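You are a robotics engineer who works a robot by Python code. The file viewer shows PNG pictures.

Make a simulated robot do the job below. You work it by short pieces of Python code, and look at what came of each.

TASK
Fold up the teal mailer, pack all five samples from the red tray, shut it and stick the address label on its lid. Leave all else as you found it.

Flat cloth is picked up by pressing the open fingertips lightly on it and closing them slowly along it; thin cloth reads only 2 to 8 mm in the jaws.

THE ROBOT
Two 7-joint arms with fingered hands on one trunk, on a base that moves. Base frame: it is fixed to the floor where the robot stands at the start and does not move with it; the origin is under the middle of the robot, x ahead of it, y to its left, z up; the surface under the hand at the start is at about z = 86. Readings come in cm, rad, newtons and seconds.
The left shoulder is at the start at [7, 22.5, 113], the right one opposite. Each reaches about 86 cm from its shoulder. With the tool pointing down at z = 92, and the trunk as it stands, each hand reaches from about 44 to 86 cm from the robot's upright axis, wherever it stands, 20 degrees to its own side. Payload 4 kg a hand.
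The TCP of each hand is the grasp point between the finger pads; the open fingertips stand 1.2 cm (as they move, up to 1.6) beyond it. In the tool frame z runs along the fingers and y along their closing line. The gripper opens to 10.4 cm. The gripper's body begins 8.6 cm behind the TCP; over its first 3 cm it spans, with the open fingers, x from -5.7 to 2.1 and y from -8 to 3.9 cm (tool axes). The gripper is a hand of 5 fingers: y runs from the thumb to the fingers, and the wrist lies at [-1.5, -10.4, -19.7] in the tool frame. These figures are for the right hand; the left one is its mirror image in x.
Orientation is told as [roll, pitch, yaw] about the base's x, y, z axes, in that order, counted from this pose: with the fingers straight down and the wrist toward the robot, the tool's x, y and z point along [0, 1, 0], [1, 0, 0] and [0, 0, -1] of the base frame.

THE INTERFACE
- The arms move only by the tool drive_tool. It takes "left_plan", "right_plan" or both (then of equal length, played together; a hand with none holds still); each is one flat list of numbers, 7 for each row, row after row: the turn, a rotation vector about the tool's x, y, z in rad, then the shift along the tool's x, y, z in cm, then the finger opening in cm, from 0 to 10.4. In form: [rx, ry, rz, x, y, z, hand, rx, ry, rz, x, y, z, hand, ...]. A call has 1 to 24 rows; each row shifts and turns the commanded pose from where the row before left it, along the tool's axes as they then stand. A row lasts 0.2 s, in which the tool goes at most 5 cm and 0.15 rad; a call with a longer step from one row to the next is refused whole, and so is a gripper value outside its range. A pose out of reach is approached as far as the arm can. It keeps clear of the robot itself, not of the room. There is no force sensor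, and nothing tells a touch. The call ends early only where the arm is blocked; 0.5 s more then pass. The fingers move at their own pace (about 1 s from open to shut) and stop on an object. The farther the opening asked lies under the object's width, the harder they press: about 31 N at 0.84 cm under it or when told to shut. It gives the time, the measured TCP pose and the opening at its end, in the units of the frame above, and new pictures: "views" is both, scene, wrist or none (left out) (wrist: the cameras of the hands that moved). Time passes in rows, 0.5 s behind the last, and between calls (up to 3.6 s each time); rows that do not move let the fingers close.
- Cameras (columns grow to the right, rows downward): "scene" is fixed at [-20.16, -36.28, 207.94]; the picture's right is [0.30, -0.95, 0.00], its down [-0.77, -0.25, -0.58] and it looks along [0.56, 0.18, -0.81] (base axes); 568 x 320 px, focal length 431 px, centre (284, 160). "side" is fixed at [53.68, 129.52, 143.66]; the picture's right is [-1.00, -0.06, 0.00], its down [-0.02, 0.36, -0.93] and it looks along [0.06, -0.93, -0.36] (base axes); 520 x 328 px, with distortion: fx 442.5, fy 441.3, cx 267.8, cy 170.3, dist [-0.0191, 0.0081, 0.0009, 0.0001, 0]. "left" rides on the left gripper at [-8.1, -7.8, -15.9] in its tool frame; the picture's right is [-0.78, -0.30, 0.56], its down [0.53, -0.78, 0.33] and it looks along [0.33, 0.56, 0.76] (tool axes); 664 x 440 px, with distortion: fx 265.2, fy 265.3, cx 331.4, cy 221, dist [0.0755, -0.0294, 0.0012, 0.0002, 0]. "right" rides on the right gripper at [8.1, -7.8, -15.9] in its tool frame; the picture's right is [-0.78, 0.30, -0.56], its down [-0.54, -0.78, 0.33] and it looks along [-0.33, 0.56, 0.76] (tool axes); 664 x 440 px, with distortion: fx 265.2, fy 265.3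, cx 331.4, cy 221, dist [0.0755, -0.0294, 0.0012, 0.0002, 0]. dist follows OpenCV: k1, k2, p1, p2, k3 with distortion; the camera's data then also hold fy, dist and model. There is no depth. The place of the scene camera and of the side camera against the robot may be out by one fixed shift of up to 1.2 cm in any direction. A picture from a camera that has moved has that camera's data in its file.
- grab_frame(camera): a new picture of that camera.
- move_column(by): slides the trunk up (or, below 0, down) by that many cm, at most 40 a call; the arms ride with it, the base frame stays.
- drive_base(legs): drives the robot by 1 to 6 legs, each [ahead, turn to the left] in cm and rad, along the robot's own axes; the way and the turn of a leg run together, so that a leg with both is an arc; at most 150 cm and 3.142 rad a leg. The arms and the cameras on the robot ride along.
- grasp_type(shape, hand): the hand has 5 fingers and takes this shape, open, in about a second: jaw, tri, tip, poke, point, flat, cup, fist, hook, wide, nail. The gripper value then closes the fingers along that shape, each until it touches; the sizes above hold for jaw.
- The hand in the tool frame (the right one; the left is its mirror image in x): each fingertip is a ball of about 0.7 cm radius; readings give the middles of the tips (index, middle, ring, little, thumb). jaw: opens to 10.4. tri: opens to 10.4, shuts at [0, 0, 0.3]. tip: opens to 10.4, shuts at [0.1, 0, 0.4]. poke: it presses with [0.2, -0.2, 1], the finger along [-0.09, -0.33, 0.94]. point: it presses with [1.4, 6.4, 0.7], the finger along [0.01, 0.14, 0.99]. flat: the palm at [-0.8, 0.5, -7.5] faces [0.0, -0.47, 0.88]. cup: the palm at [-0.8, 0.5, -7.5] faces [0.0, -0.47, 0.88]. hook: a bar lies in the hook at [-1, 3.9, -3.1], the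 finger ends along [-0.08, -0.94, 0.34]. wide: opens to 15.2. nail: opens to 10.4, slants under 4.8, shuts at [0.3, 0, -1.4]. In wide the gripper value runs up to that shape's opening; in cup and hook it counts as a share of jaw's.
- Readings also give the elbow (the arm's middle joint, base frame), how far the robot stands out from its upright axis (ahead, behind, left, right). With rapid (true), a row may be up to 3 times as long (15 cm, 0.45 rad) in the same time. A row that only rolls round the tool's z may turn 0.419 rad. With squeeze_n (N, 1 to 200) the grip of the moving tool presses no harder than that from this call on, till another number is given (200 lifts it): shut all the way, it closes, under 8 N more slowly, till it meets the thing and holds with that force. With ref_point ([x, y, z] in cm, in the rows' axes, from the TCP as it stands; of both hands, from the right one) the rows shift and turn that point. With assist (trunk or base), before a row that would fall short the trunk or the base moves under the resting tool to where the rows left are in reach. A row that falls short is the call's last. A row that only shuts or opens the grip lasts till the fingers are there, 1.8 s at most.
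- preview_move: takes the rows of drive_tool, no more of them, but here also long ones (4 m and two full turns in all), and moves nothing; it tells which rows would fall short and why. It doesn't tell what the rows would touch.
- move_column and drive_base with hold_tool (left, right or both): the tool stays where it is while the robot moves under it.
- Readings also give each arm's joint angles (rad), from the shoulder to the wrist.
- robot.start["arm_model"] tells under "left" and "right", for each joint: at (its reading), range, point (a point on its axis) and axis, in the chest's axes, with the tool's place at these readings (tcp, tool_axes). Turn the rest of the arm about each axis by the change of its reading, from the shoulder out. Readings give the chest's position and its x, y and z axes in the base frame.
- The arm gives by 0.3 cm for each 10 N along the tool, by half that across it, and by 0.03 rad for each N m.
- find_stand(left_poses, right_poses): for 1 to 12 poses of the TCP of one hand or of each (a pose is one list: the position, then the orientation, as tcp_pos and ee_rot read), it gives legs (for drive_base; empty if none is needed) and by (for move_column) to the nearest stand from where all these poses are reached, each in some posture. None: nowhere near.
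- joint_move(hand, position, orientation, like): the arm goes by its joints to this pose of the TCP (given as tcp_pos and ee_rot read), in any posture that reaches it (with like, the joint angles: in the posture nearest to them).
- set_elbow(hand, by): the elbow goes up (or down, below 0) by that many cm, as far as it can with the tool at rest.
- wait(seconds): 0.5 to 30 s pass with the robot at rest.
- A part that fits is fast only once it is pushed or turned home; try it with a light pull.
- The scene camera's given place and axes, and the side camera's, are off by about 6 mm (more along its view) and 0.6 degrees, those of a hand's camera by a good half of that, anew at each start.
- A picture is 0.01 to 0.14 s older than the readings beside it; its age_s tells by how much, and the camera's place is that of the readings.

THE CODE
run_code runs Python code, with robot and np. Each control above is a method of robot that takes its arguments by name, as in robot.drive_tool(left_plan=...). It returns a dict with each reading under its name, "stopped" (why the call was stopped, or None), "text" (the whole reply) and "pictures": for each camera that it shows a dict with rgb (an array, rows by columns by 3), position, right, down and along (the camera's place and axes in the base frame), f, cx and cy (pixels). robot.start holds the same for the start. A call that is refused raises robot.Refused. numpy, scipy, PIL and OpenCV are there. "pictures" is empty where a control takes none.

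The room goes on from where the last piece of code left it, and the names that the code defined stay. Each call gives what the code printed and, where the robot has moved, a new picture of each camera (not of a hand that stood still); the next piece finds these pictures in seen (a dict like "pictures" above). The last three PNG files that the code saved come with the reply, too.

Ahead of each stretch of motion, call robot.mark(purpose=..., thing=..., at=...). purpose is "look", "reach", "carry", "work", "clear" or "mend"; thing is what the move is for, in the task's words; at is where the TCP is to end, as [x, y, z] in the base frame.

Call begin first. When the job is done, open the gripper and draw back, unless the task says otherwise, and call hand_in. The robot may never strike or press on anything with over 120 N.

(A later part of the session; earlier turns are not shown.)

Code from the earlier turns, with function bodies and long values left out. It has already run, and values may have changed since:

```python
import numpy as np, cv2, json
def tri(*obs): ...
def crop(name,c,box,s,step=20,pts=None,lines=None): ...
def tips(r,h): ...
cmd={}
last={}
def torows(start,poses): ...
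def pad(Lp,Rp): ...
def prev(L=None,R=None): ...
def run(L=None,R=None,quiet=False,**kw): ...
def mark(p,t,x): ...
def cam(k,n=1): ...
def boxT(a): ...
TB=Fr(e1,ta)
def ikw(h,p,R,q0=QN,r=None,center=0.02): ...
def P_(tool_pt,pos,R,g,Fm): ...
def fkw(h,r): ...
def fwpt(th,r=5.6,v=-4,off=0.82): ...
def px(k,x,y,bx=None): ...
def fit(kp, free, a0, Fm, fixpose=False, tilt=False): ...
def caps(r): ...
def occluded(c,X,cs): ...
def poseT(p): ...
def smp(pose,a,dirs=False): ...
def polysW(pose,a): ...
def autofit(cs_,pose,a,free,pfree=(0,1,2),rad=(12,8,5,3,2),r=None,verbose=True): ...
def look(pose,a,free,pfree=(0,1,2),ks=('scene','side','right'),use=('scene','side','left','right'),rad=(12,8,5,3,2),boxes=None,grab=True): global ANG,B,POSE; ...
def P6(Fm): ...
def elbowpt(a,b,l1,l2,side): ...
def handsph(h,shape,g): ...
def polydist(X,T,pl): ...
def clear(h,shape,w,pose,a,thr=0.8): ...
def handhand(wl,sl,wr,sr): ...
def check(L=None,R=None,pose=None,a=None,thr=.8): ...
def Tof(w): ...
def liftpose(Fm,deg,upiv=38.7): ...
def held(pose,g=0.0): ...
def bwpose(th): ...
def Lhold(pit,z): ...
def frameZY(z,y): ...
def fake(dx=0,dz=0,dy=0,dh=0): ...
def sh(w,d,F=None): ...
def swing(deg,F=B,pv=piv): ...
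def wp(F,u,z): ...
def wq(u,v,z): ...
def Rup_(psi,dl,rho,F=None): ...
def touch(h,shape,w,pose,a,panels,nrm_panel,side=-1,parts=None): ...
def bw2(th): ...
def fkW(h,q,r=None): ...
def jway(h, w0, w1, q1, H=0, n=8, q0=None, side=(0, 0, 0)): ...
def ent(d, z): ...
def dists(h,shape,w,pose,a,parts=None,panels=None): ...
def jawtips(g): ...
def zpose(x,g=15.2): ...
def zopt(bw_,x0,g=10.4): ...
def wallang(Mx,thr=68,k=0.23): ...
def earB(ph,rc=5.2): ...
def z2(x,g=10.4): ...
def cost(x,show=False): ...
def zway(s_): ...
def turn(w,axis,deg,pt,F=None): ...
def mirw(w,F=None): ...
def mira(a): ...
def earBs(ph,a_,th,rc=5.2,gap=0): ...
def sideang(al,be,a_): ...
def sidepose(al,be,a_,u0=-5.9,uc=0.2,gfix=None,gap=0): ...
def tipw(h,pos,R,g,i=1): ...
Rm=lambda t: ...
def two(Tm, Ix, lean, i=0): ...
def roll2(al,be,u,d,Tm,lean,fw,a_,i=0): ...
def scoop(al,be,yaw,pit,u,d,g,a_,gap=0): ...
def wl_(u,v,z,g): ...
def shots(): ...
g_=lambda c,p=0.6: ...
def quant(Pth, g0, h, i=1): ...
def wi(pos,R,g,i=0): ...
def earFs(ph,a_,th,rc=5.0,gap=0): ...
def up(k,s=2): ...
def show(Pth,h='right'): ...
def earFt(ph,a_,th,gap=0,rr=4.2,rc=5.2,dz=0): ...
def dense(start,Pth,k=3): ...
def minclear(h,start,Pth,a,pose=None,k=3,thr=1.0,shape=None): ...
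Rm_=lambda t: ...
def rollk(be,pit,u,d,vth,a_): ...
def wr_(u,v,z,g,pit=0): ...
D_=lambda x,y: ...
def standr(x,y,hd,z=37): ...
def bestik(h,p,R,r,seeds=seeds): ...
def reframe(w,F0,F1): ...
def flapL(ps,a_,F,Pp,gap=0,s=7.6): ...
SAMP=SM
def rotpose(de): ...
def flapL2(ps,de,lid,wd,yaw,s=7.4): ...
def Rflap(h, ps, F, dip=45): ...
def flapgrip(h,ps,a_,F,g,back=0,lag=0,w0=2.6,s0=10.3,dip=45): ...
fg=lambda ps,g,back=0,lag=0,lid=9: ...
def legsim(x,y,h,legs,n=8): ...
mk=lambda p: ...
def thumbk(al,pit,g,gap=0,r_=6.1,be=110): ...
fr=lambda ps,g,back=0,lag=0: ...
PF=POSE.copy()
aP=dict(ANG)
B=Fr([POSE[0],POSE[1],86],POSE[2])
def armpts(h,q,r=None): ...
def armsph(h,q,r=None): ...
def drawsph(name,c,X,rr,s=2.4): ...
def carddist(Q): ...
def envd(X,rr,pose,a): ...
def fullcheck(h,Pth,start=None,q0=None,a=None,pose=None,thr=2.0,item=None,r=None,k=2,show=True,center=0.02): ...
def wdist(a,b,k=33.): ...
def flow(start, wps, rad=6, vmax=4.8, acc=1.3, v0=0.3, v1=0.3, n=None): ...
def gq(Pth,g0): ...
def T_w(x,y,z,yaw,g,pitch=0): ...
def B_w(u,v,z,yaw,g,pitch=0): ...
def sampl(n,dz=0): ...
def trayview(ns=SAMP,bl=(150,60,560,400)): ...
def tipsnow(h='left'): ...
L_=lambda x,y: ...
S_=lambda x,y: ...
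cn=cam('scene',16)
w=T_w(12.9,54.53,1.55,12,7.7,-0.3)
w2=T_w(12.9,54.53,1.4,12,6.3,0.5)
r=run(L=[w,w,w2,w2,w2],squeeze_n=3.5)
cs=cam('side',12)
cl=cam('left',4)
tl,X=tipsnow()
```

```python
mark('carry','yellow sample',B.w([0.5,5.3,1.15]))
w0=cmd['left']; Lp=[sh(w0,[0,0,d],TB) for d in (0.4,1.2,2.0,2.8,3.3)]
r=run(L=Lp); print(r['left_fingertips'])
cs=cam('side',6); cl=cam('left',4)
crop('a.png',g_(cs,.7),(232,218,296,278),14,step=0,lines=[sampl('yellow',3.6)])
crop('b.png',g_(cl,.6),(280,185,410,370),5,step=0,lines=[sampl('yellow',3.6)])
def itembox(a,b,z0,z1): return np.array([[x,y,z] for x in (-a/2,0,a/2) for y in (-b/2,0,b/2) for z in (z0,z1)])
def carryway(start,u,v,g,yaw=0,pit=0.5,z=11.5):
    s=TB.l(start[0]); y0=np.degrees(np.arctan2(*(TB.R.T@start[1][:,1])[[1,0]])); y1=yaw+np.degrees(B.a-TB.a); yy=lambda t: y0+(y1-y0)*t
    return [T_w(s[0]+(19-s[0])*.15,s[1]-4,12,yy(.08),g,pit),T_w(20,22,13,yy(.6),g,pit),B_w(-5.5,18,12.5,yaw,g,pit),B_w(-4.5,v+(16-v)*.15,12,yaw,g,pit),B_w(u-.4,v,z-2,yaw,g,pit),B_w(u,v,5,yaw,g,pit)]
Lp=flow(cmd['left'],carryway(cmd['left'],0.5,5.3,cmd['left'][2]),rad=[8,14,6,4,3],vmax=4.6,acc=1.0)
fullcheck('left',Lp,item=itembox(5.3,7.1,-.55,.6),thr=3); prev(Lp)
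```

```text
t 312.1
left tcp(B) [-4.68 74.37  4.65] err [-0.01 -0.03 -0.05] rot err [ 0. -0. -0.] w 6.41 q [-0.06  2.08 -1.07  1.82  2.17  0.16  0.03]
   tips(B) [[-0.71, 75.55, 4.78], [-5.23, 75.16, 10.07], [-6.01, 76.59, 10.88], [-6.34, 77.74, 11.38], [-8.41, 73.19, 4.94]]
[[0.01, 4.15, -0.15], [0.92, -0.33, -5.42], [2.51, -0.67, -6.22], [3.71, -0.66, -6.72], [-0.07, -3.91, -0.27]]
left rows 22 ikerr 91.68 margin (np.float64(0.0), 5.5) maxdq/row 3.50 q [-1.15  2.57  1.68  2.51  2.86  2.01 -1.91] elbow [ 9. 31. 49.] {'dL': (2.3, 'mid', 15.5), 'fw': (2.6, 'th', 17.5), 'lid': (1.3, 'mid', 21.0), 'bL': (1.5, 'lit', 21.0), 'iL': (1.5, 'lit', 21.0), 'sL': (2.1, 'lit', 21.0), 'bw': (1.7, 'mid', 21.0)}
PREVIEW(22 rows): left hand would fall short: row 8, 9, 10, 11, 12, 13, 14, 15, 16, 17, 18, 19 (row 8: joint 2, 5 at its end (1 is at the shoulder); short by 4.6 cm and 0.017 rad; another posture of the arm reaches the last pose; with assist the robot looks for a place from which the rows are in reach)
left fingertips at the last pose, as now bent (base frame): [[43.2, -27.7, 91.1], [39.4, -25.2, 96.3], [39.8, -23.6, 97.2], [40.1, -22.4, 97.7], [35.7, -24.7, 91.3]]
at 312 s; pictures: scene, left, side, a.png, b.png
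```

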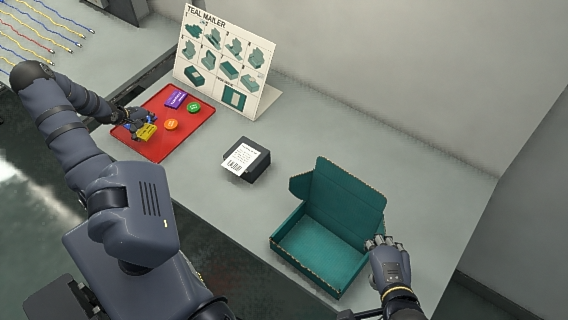

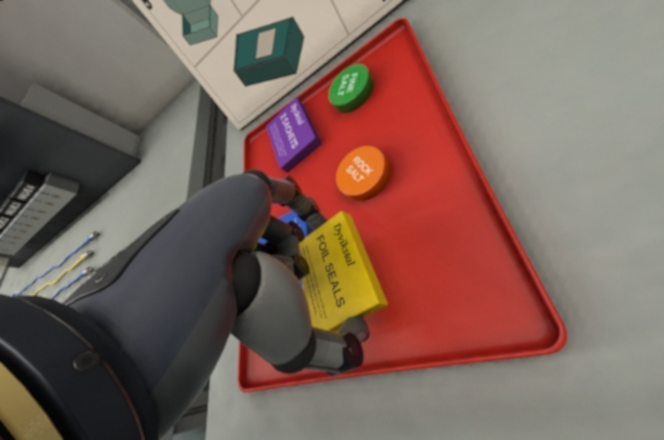

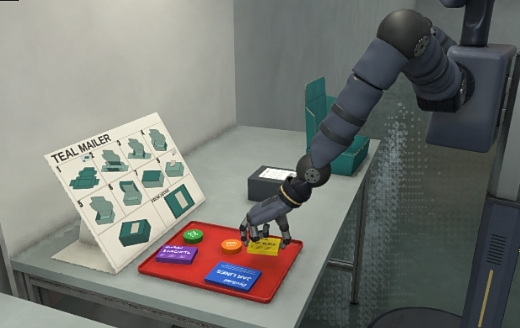

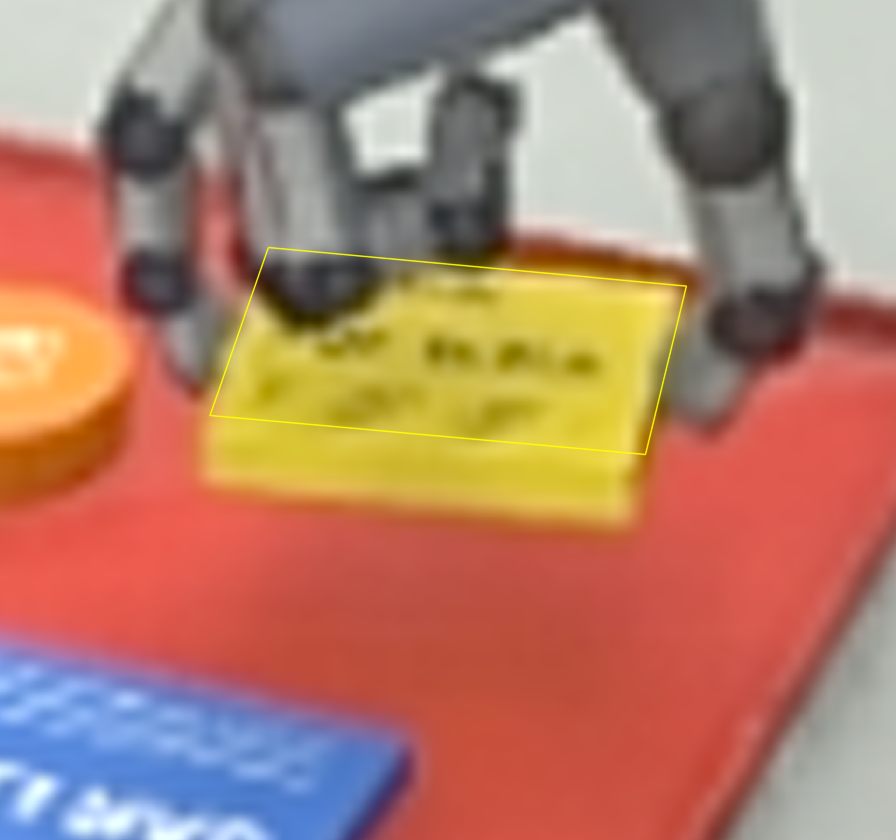

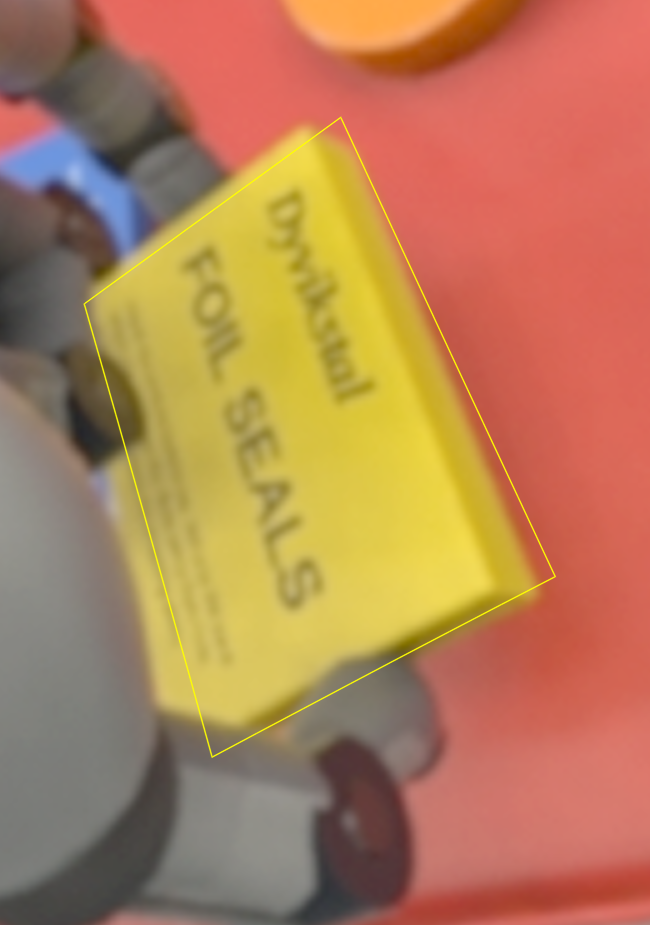

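```python
def pv(L=None,R=None,start=None):
    L,R=pad(L,R); n=len(L or R); k=int(np.ceil(n/24)); idx=list(range(n-1,-1,-k))[::-1]; kw={}
    if L: kw['left_plan']=torows(cmd['left'],[L[i] for i in idx])
    if R: kw['right_plan']=torows(cmd['right'],[R[i] for i in idx])
    t=robot.preview_move(**kw)['text'].split('\n')[0]; return 'OK' if 'every row is in reach' in t else t[26:170]
g=cmd['left'][2]
def tail(u,v,g,yaw=0,pit=.5,z=11.5): return [B_w(-5.5,18,12.5,yaw,g,pit),B_w(-4.5,v+(16-v)*.15,12,yaw,g,pit),B_w(u-.4,v,z-2,yaw,g,pit),B_w(u,v,5,yaw,g,pit)]
for x1,yw1,x2,yw2,z in ((20,12,26,0,12),(22,25,28,20,12),(22,35,26,35,11),(25,12,32,0,12),(18,40,22,50,11),(20,-10,26,-30,12),(18,60,20,60,11)):
    Lp=flow(cmd['left'],[T_w(x1,48,10,yw1,g,.5),T_w(x2,22,z,yw2,g,.5)]+tail(.5,5.3,g),rad=[8,14,6,4,3],vmax=4.6,acc=1.0)
    print(x1,yw1,x2,yw2,z,len(Lp),pv(Lp))
```

```text
20 12 26 0 12 23 : row 8, 9, 10, 11, 12, 13, 14, 15, 16, 17, 18, 19, 20 (row 8: joint 2, 5 at its end (1 is at the shoulder); short by 3.5 cm and 0.017 rad; anot
22 25 28 20 12 23 : row 6, 7, 8, 9, 10, 11, 12, 13, 14, 15, 16, 17, 18, 19, 20 (row 6: joint 2, 5 at its end (1 is at the shoulder); short by 2.5 cm and 0.017 rad
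22 35 26 35 11 23 : row 5, 6, 7, 8, 9, 10, 11, 12, 16, 17, 18, 19, 20 (row 5: joint 2, 5 at its end (1 is at the shoulder); short by 1.3 cm and 0.035 rad; another
25 12 32 0 12 24 : row 8, 9, 10, 11, 12, 13, 14, 15, 16, 17, 18, 19, 20, 21 (row 8: joint 2, 5 at its end (1 is at the shoulder); short by 1.2 cm and 0.0 rad; an
18 40 22 50 11 24 : row 6, 7, 8, 9, 10, 11, 12, 15, 16, 17, 18, 19, 20, 21 (row 6: joint 2, 5 at its end (1 is at the shoulder); short by 4.2 cm and 0.105 rad; an
20 -10 26 -30 12 23 OK
18 60 20 60 11 27 : row 4, 5, 6, 7, 8, 9, 10, 11, 12, 13, 14 (row 4: joint 2, 5 at its end (1 is at the shoulder); short by 2.1 cm and 0.175 rad; another posture
at 312 s; pictures: scene, side
```

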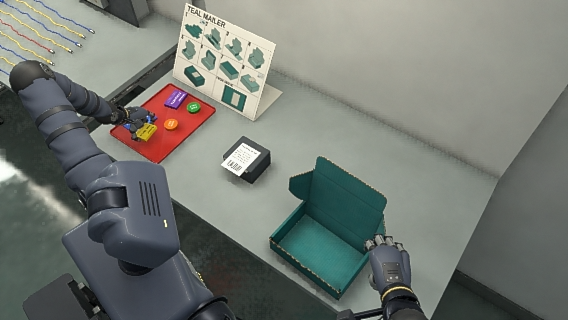

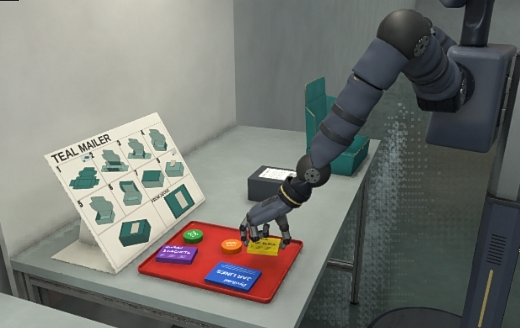

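```python
for x1,yw1,x2,yw2,z in ((16,-5,22,-20,12),(16,-10,22,-30,12),(16,-15,22,-40,12),(16,-15,20,-30,12),(18,-5,24,-20,12),(18,-10,24,-30,12),(18,-15,24,-40,12),(18,-20,24,-25,12),(16,-20,20,-15,12),(18,-10,24,-10,12)):
    Lp=flow(cmd['left'],[T_w(x1,48,10,yw1,g,.5),T_w(x2,22,z,yw2,g,.5)]+tail(.5,5.3,g),rad=[8,14,6,4,3],vmax=4.6,acc=1.0)
    print(x1,yw1,x2,yw2,z,len(Lp),pv(Lp))
Lp=flow(cmd['left'],[T_w(18,48,10,-12,g,.5),T_w(24,22,12.5,-30,g,.5)]+tail(.5,5.3,g),rad=[8,14,6,4,3],vmax=4.6,acc=1.0)
for c_ in (0,0.005,0.02): fullcheck('left',Lp,item=itembox(5.3,7.1,-.55,.6),thr=3,center=c_)
```

```text
16 -5 22 -20 12 22 : row 10, 11, 12, 13, 14, 15, 16, 17, 18, 19 (row 10: joint 2, 5 at its end (1 is at the shoulder); short by 3.5 cm and 0.017 rad; another postu
16 -10 22 -30 12 23 OK
16 -15 22 -40 12 23 OK
16 -15 20 -30 12 23 OK
18 -5 24 -20 12 23 : row 10, 11, 12, 13, 14, 15, 16, 17, 18, 19, 20 (row 10: joint 2, 5 at its end (1 is at the shoulder); short by 1.9 cm and 0.0 rad; another pos
18 -10 24 -30 12 23 OK
18 -15 24 -40 12 23 OK
18 -20 24 -25 12 24 OK
16 -20 20 -15 12 23 OK
18 -10 24 -10 12 23 OK
left rows 23 ikerr 34.97 margin (np.float64(0.0), 14.5) maxdq/row 0.28 q [-1.15  2.57  1.04  2.08  0.91 -1.38  2.33] elbow [ 9. 31. 48.] {'dL': (2.3, 'mid', 16.0), 'fw': (2.6, 'th', 18.5), 'lid': (1.3, 'mid', 22.0), 'sL': (2.1, 'lit', 22.0), 'bL': (1.5, 'lit', 22.0), 'iL': (1.5, 'lit', 22.0), 'bw': (1.7, 'mid', 22.0)}
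left rows 23 ikerr 0.00 margin (np.float64(0.09), 14.5) maxdq/row 0.56 q [ 1.45  0.15 -1.84  1.84  0.77 -1.56  1.96] elbow [12. 16. 32.] {'dL': (2.3, 'mid', 16.0), 'fw': (2.6, 'th', 18.5), 'lid': (1.3, 'mid', 22.0), 'sL': (2.1, 'lit', 22.0), 'bL': (1.5, 'lit', 22.0), 'iL': (1.5, 'lit', 22.0), 'bw': (1.7, 'mid', 22.0)}
left rows 23 ikerr 0.00 margin (np.float64(0.09), 14.5) maxdq/row 0.88 q [ 1.42  0.15 -1.81  1.84  0.75 -1.58  1.94] elbow [12. 16. 32.] {'dL': (2.3, 'mid', 16.0), 'fw': (2.6, 'th', 18.5), 'lid': (1.3, 'mid', 22.0), 'sL': (2.1, 'lit', 22.0), 'bL': (1.5, 'lit', 22.0), 'iL': (1.5, 'lit', 22.0), 'bw': (1.7, 'mid', 22.0)}
at 312 s; pictures: scene, side
```

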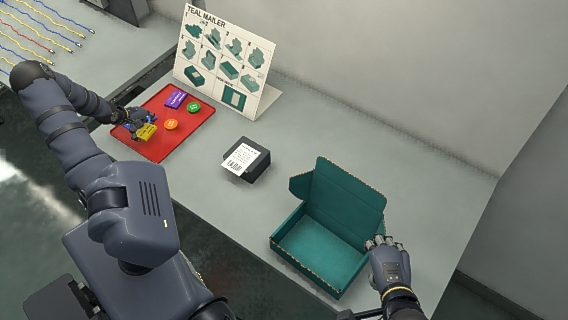

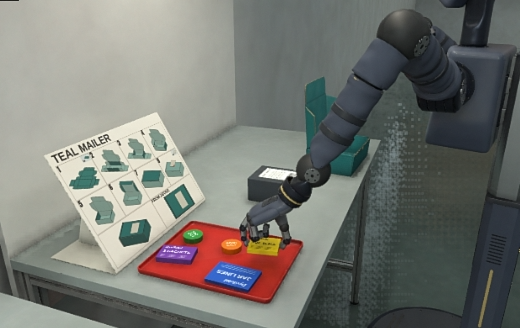

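```python
Lp=flow(cmd['left'],[T_w(17,48,10.5,-18,g,.5),T_w(22,22,13,-28,g,.5)]+tail(.3,5.0,g),rad=[8,14,6,4,3],vmax=4.6,acc=1.0)
print(len(Lp),pv(Lp)); assert pv(Lp)=='OK'
r=run(L=Lp); print(r['left_fingertips'],TB.l(np.array(r['left_elbow'])),r['chest position'])
def boxview(bl=(100,60,560,420)):
    for k in ('scene','side','left'): last[k]=cam(k,3)
    crop('a.png',g_(last['left'],.7),bl,2.6,step=0,lines=polysW(PF,aP)); crop('b.png',g_(last['scene'],.8),(250,140,410,310),6,step=0,lines=polysW(PF,aP))
boxview()
```

```text
24 OK
t 317.6
left tcp(B) [0.3  5.11 4.74] err [-0.    0.11 -0.26] rot err [ 0. -0. -0.] w 6.41 q [ 1.31  0.16 -1.7   1.84  0.66 -1.65  1.85]
   tips(B) [[4.43, 5.12, 4.92], [-0.04, 5.97, 10.16], [-0.32, 7.62, 10.97], [-0.3, 8.82, 11.47], [-3.68, 5.03, 5.03]]
[[0.02, 4.13, -0.21], [0.86, -0.38, -5.42], [2.51, -0.67, -6.22], [3.71, -0.66, -6.72], [-0.1, -3.98, -0.26]] [11.18 17.01 28.12] [0.76, 1.43, 123.08]
at 318 s; pictures: scene, left, side, a.png, b.png
```

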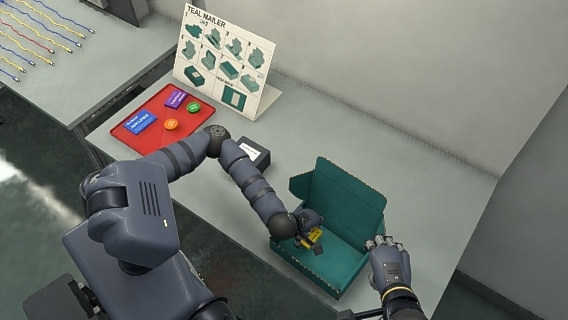

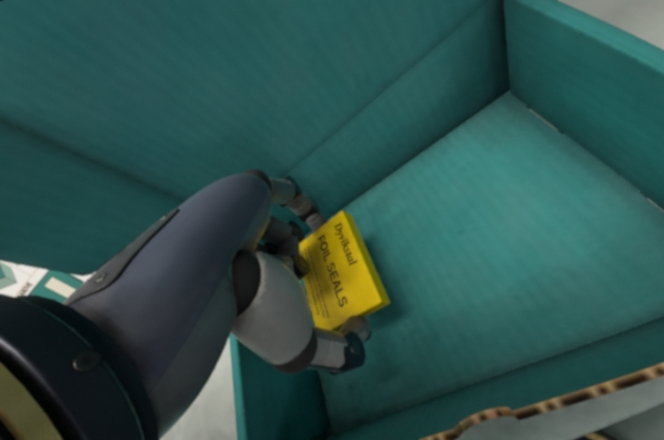

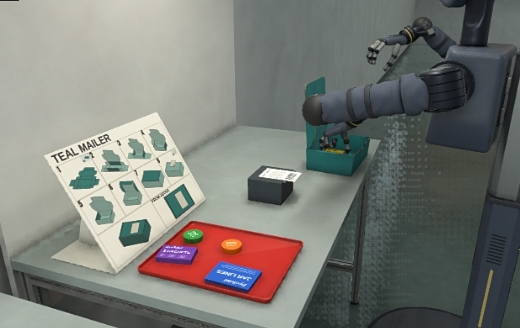

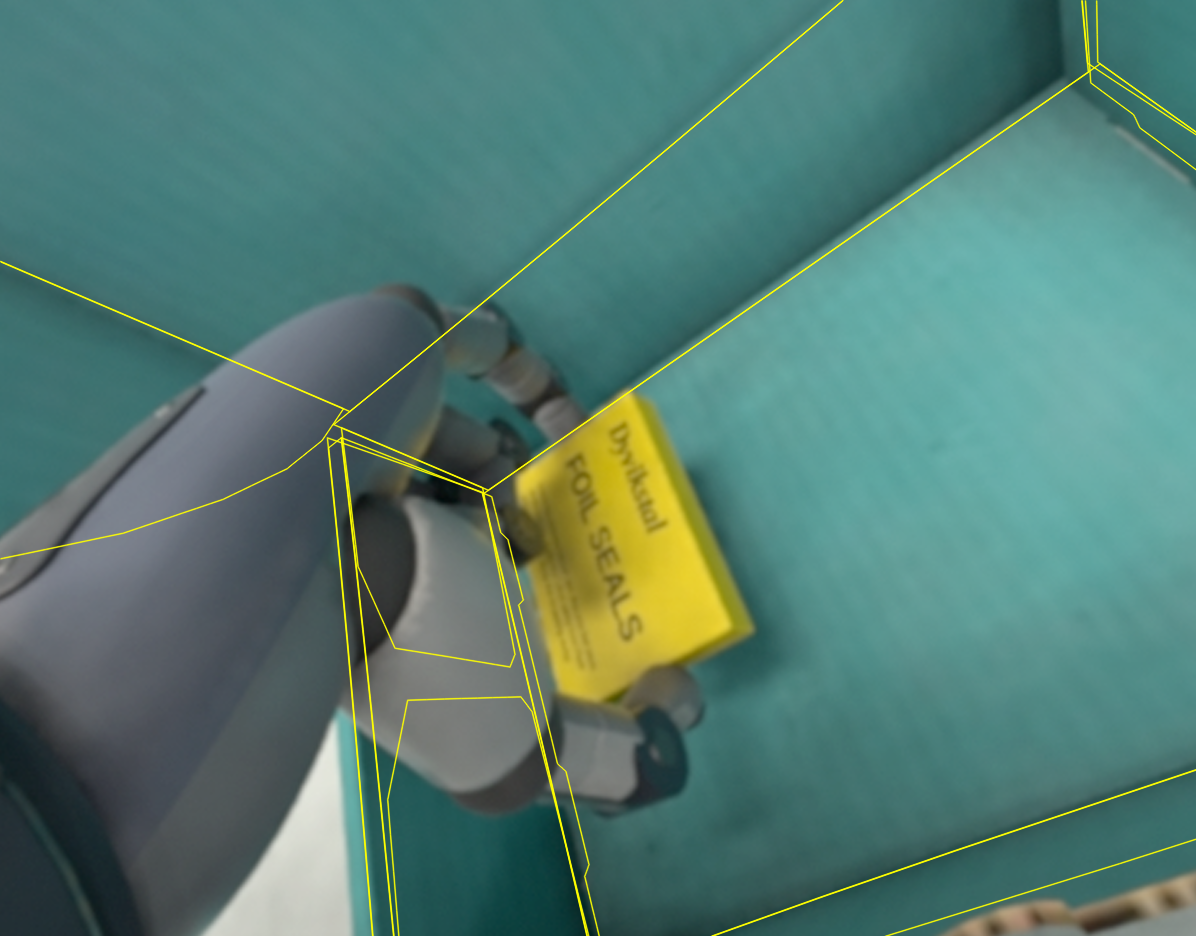

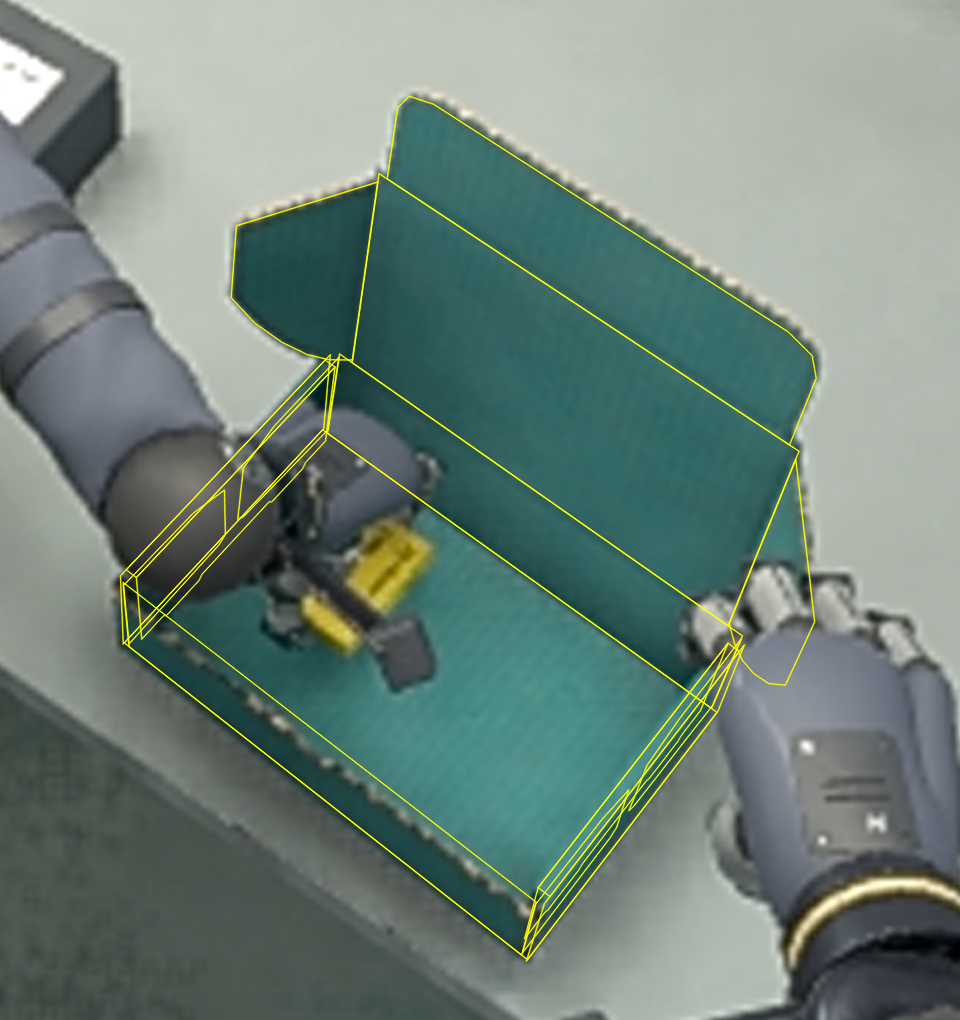

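```python
def setdown(u,v,z,gopen,yaw=0,pit=.5,up=.45):
    g=cmd['left'][2]; w=B_w(u,v,z,yaw,g,pit); Lp=flow(cmd['left'],[w],vmax=1.6,acc=.8,v1=.1)
    Lp+=[w,B_w(u,v,z+up*.3,yaw,gopen,pit),B_w(u,v,z+up*.8,yaw,gopen,pit),B_w(u,v,z+up,yaw,gopen,pit),B_w(u,v,z+up+.05,yaw,gopen,pit)]
    return Lp
Lp=setdown(.3,5.0,1.3,8.4); r=run(L=Lp); print(r['left_fingertips'])
boxview()
def head(u,v,g,yaw=0,pit=.5): return [B_w(u-.3,v,9,yaw,g,pit),B_w(-4.8,v+(16-v)*.15,12,yaw,g,pit),B_w(-5.5,18,12.5,yaw,g,pit)]
for y2,y1 in ((10,60),(20,70),(0,50),(-20,40)):
    Lp=flow(cmd['left'],head(.3,5,8.4)+[T_w(21,22,13,y2,8.4),T_w(19,50,11,y1,8.4),T_w(16.85,62.65,8,89.2,8.4),T_w(16.85,62.65,4.4,89.2,8.4)],rad=[3,4,6,14,10,4],vmax=4.8,acc=1.2)
    print(y2,y1,len(Lp),pv(Lp))
```

```text
t 319.9
left tcp(B) [0.29 5.01 1.63] err [-0.01  0.01 -0.17] rot err [ 0. -0. -0.] w 8.59 q [ 1.27  0.16 -1.76  1.79  0.61 -1.6   1.87]
   tips(B) [[5.23, 4.98, 1.23], [-0.11, 5.92, 6.48], [-0.44, 7.55, 7.28], [-0.47, 8.59, 7.93], [-4.74, 5.0, 1.37]]
[[-0.01, 4.95, 0.37], [0.91, -0.43, -4.85], [2.54, -0.77, -5.64], [3.58, -0.81, -6.29], [-0.03, -5.02, 0.3]]
10 60 24 OK
20 70 23 OK
0 50 25 OK
-20 40 27 OK
at 320 s; pictures: scene, left, side, a.png, b.png
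```

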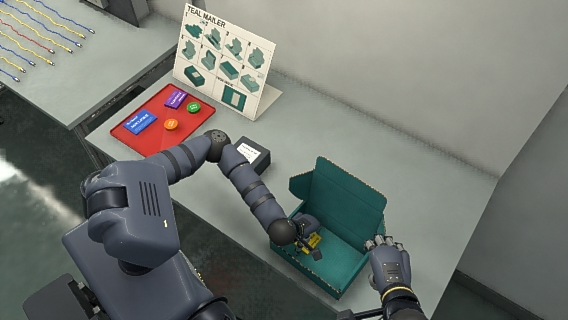

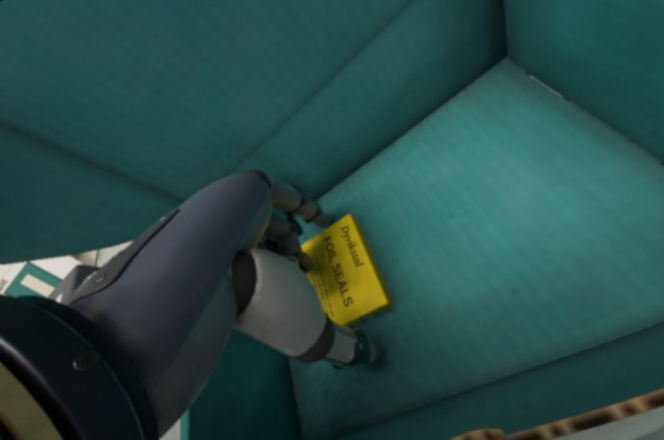

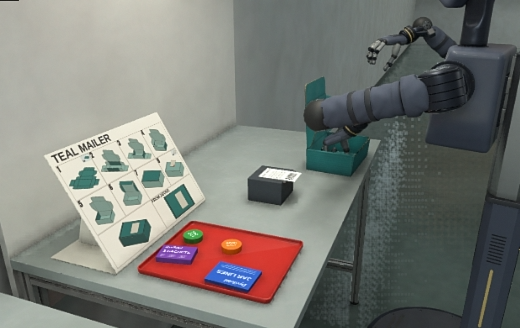

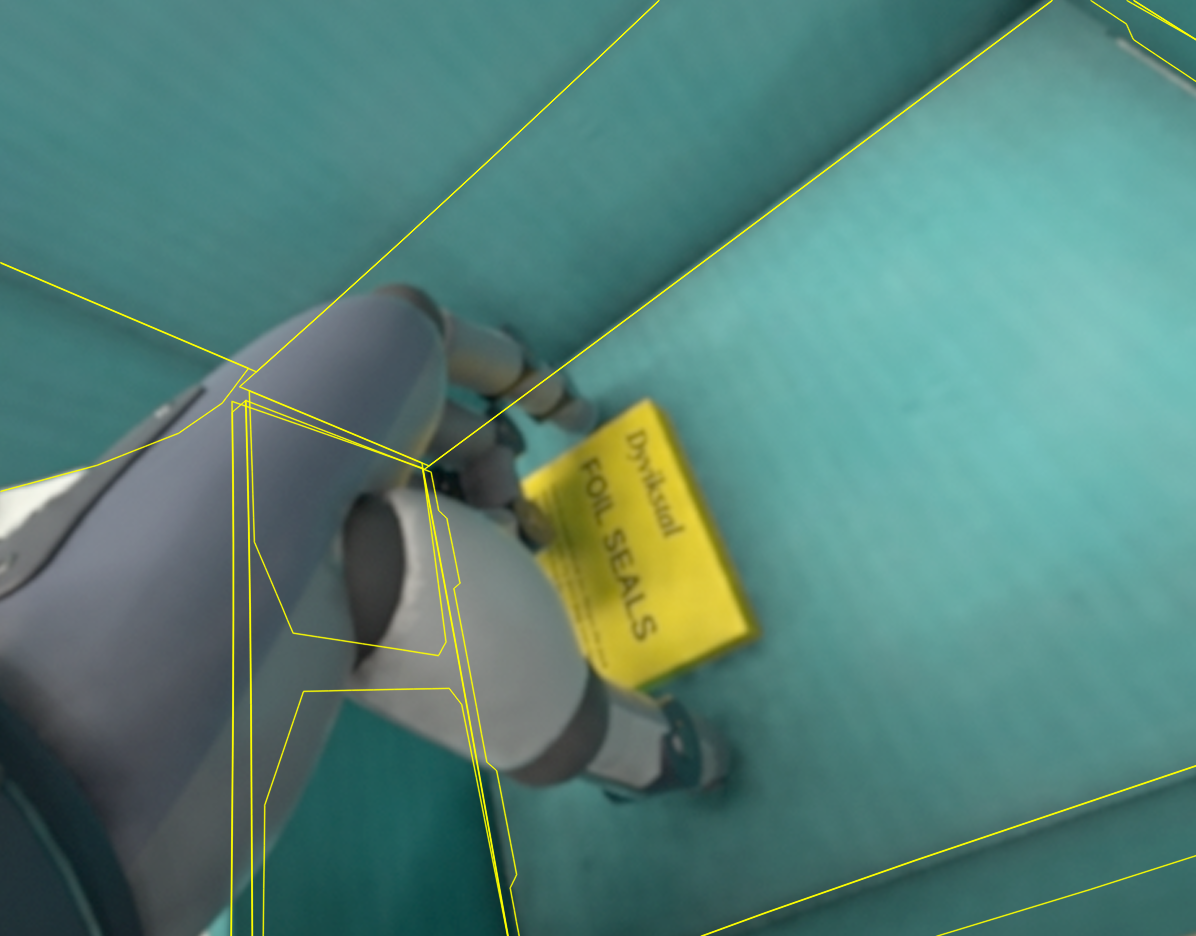

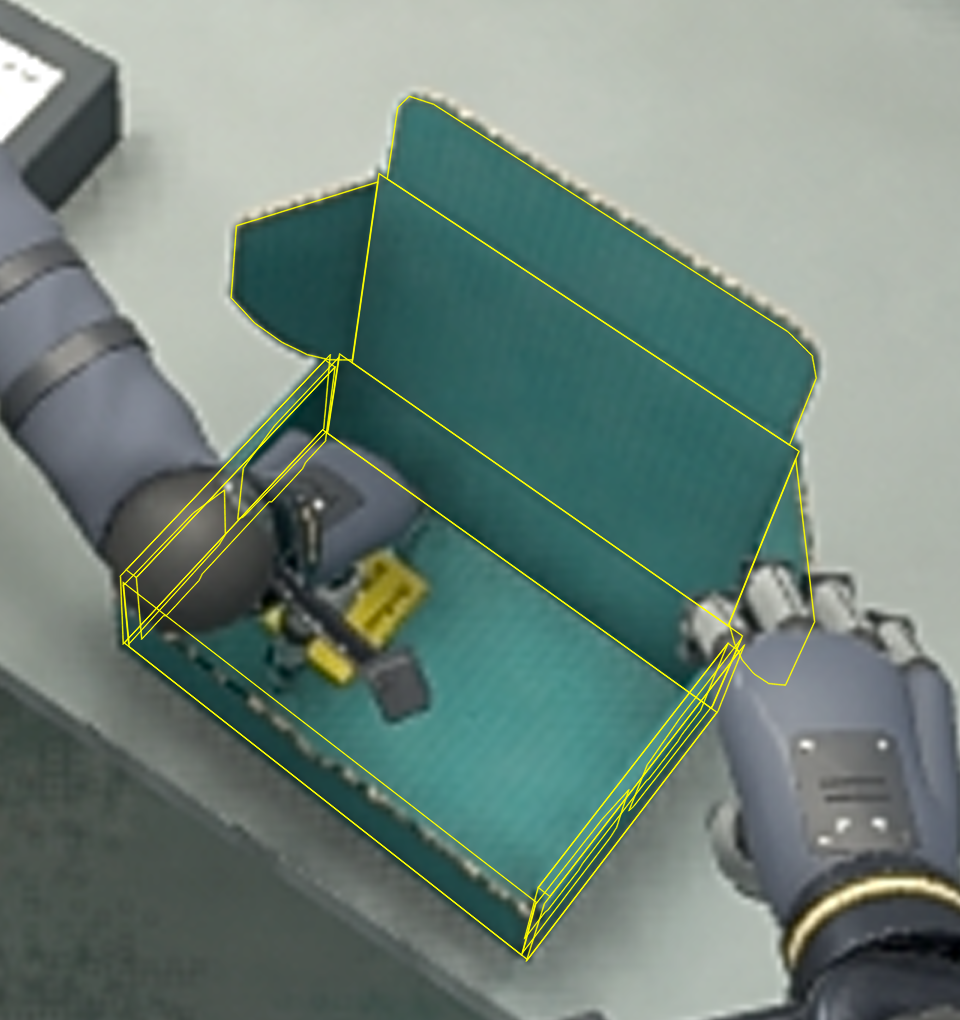

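```python
Lp=flow(cmd['left'],head(.3,5,8.4)+[T_w(21,22,13,20,8.4),T_w(19,50,11,70,8.4),T_w(16.85,62.65,8,89.2,8.4),T_w(16.85,62.65,4.2,89.2,8.4)],rad=[3,4,6,14,10,4],vmax=4.8,acc=1.2)
fullcheck('left',Lp,thr=3); assert pv(Lp)=='OK'
mark('reach','blue sample',TB.w([16.85,61.9,1.5]))
r=run(L=Lp); print(r['left_fingertips'],TB.l(tips(r,'left'))[[0,4]].round(2),TB.l(np.array(r['left_elbow'])))
SAMP['blue']['X']=SAMP['blue']['X']+[-0.17,-0.05,0]
rim=TB.w(np.array([[8,68.3,1.25],[36,68.3,1.25]]))
def tv(n,bs,bl=(200,130,480,410),extra=[]):
    global cs,cl
    cs=cam('side',8); cl=cam('left',4); tl,X=tipsnow(); print('tips',tl[[0,4]].round(2).tolist(),TB.l(X)[[0,4]].round(2).tolist())
    crop('a.png',g_(cs,.7),bs,1100/(bs[2]-bs[0]),step=0,lines=[sampl(n)]+extra,pts=X[[0,4]])
    crop('b.png',g_(cl,.7),bl,1100/(bl[2]-bl[0]),step=0,lines=[sampl(n)]+extra,pts=X[[0,4]])
tv('blue',(190,240,280,305),extra=[rim])
```

```text
left rows 23 ikerr 0.00 margin (np.float64(0.09), 7.5) maxdq/row 0.21 q [ 0.2   1.66 -0.73  1.5   1.01 -1.2   1.94] elbow [-12.  52.  39.] {'base': (0.8, 'mid', -0.5), 'fw': (1.5, 'th', 2.5), 'bw': (1.1, 'mid', -0.5), 'lid': (1.2, 'mid', 0.0), 'sL': (2.2, 'litP', -0.5), 'bL': (1.5, 'lit', -0.5), 'iL': (1.5, 'lit', -0.5), 'table': (1.1, 'mid', -0.5), 'dL': (2.0, 'mid', 5.0)}
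t 324.9
left tcp(B) [-1.46 82.58  4.19] err [-0.08 -0.22 -0.01] rot err [ 0.  0. -0.] w 8.67 q [ 1.43  1.62 -1.85  1.51  0.93 -1.28  1.9 ]
   tips(B) [[-1.76, 87.52, 3.84], [-2.31, 82.17, 8.83], [-3.9, 81.73, 9.79], [-4.94, 81.52, 10.39], [-1.11, 77.58, 3.87]]
[[-0.01, 4.95, 0.37], [0.88, -0.34, -4.64], [2.5, -0.67, -5.6], [3.55, -0.81, -6.2], [-0.03, -5.02, 0.3]] [[16.83 67.39  3.84]
 [16.71 57.42  3.87]] [-13.07  53.04  36.72]
tips [[0.06, 4.96, 0.4], [0.06, -5.03, 0.3]] [[16.86, 67.61, 3.8], [16.72, 57.62, 3.9]]
at 325 s; pictures: scene, left, side, a.png, b.png
```

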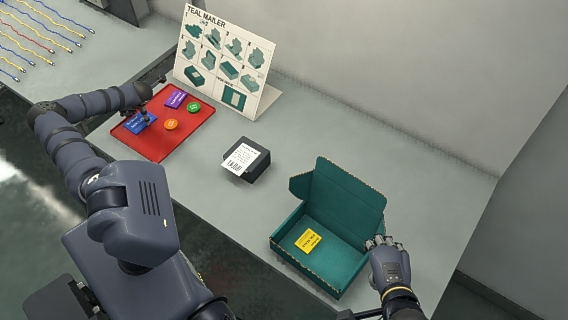

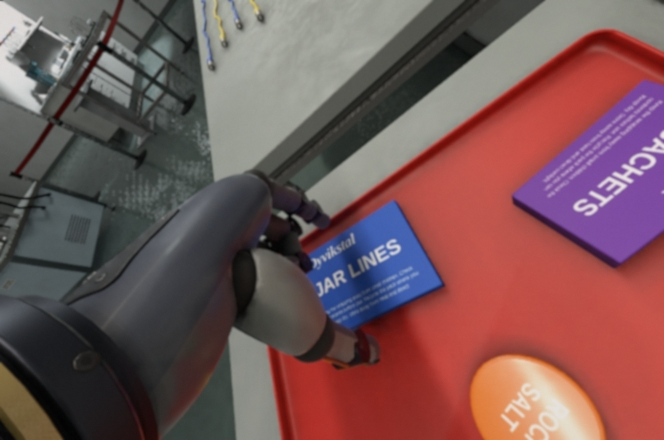

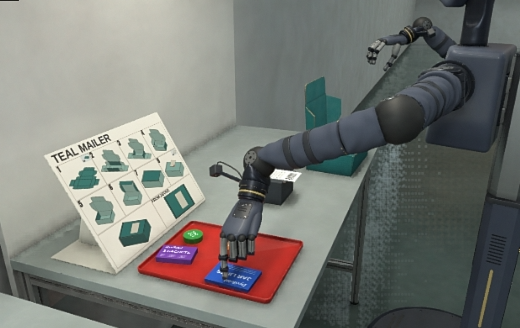

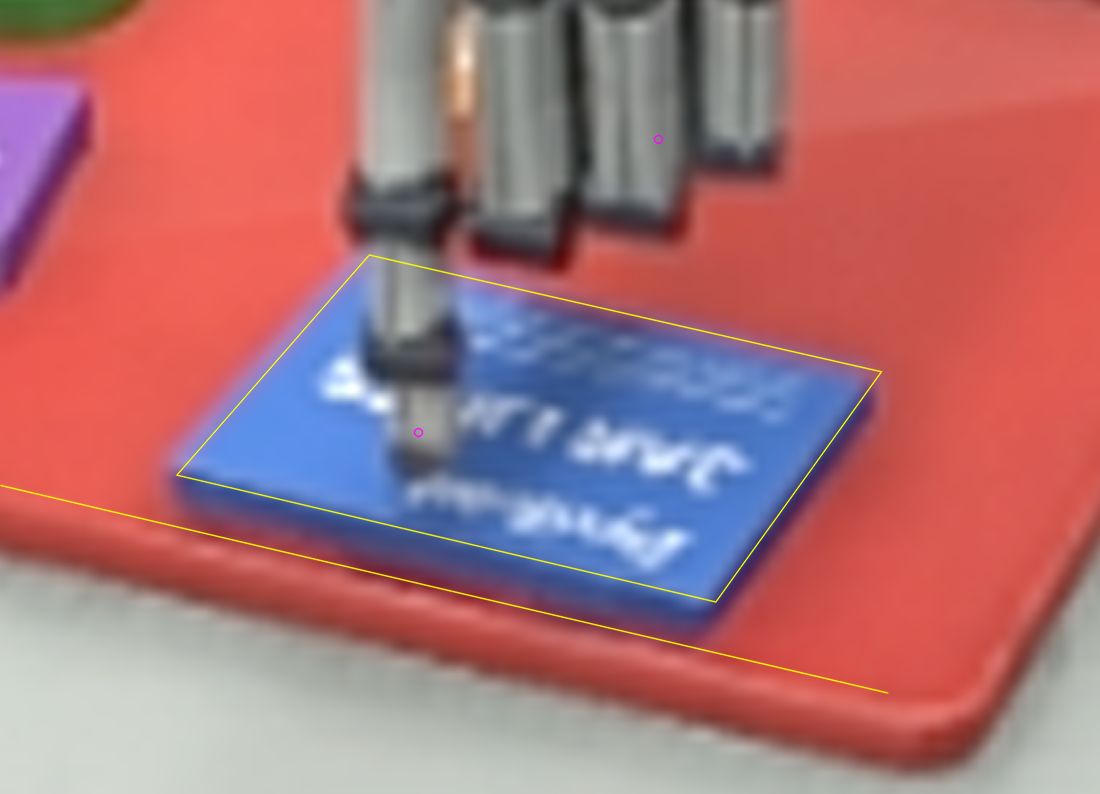

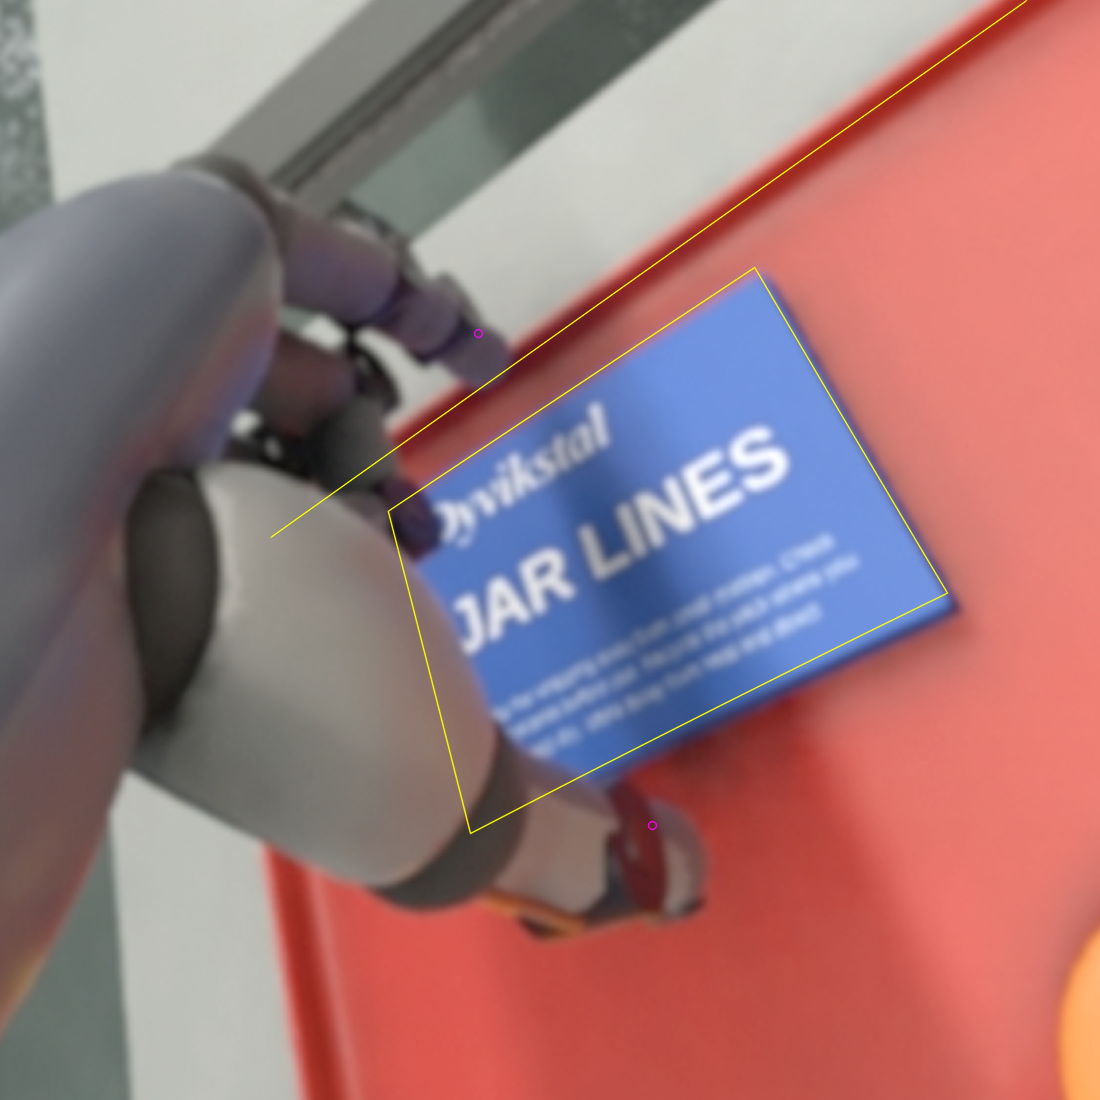

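```python
x=16.92; yw=89.2
Lp=[T_w(x,62.7,3.6,yw,8.4,.2),T_w(x,62.7,2.8,yw,8.4,.4),T_w(x,62.65,2.25,yw,8.4,.6),T_w(x,62.4,1.9,yw,8.4,.7),T_w(x,62.05,1.65,yw,8.4,.7),T_w(x,61.95,1.55,yw,8.4,.7),
    T_w(x,62.1,1.55,yw,7.8,.7),T_w(x,62.3,1.55,yw,7.8,.7),T_w(x,62.35,1.5,yw,6.7,.8),T_w(x,62.35,1.42,yw,6.7,.9),T_w(x,62.35,1.38,yw,6.7,1),T_w(x,62.35,1.38,yw,6.7,1)]
r=run(L=Lp,squeeze_n=3.5); print(r['left_fingertips'],TB.l(tips(r,'left'))[[0,4]].round(2))
SAMP['blue']['X']=SAMP['blue']['X']+[0,-0.75,0]
tv('blue',(190,240,280,305),extra=[rim])
```

```text
t 327.4
left tcp(B) [-1.38 82.51  1.6 ] err [-0.1   0.    0.22] rot err [ 0.01 -0.    0.  ] w 8.21 q [ 1.38  1.59 -1.88  1.47  0.94 -1.21  1.94]
   tips(B) [[-1.61, 86.8, 1.06], [-2.3, 82.05, 7.0], [-3.86, 81.89, 7.66], [-4.96, 81.59, 8.25], [-1.13, 78.08, 1.25]]
[[-0.05, 4.3, 0.51], [0.92, -0.44, -5.4], [2.49, -0.5, -6.07], [3.6, -0.73, -6.66], [0.04, -4.44, 0.38]] [[16.92 66.66  1.06]
 [16.72 57.92  1.25]]
tips [[0.05, 4.35, 0.5], [0.03, -4.38, 0.46]] [[16.93, 66.69, 0.8], [16.82, 57.97, 1.0]]
at 327 s; pictures: scene, left, side, a.png, b.png
```

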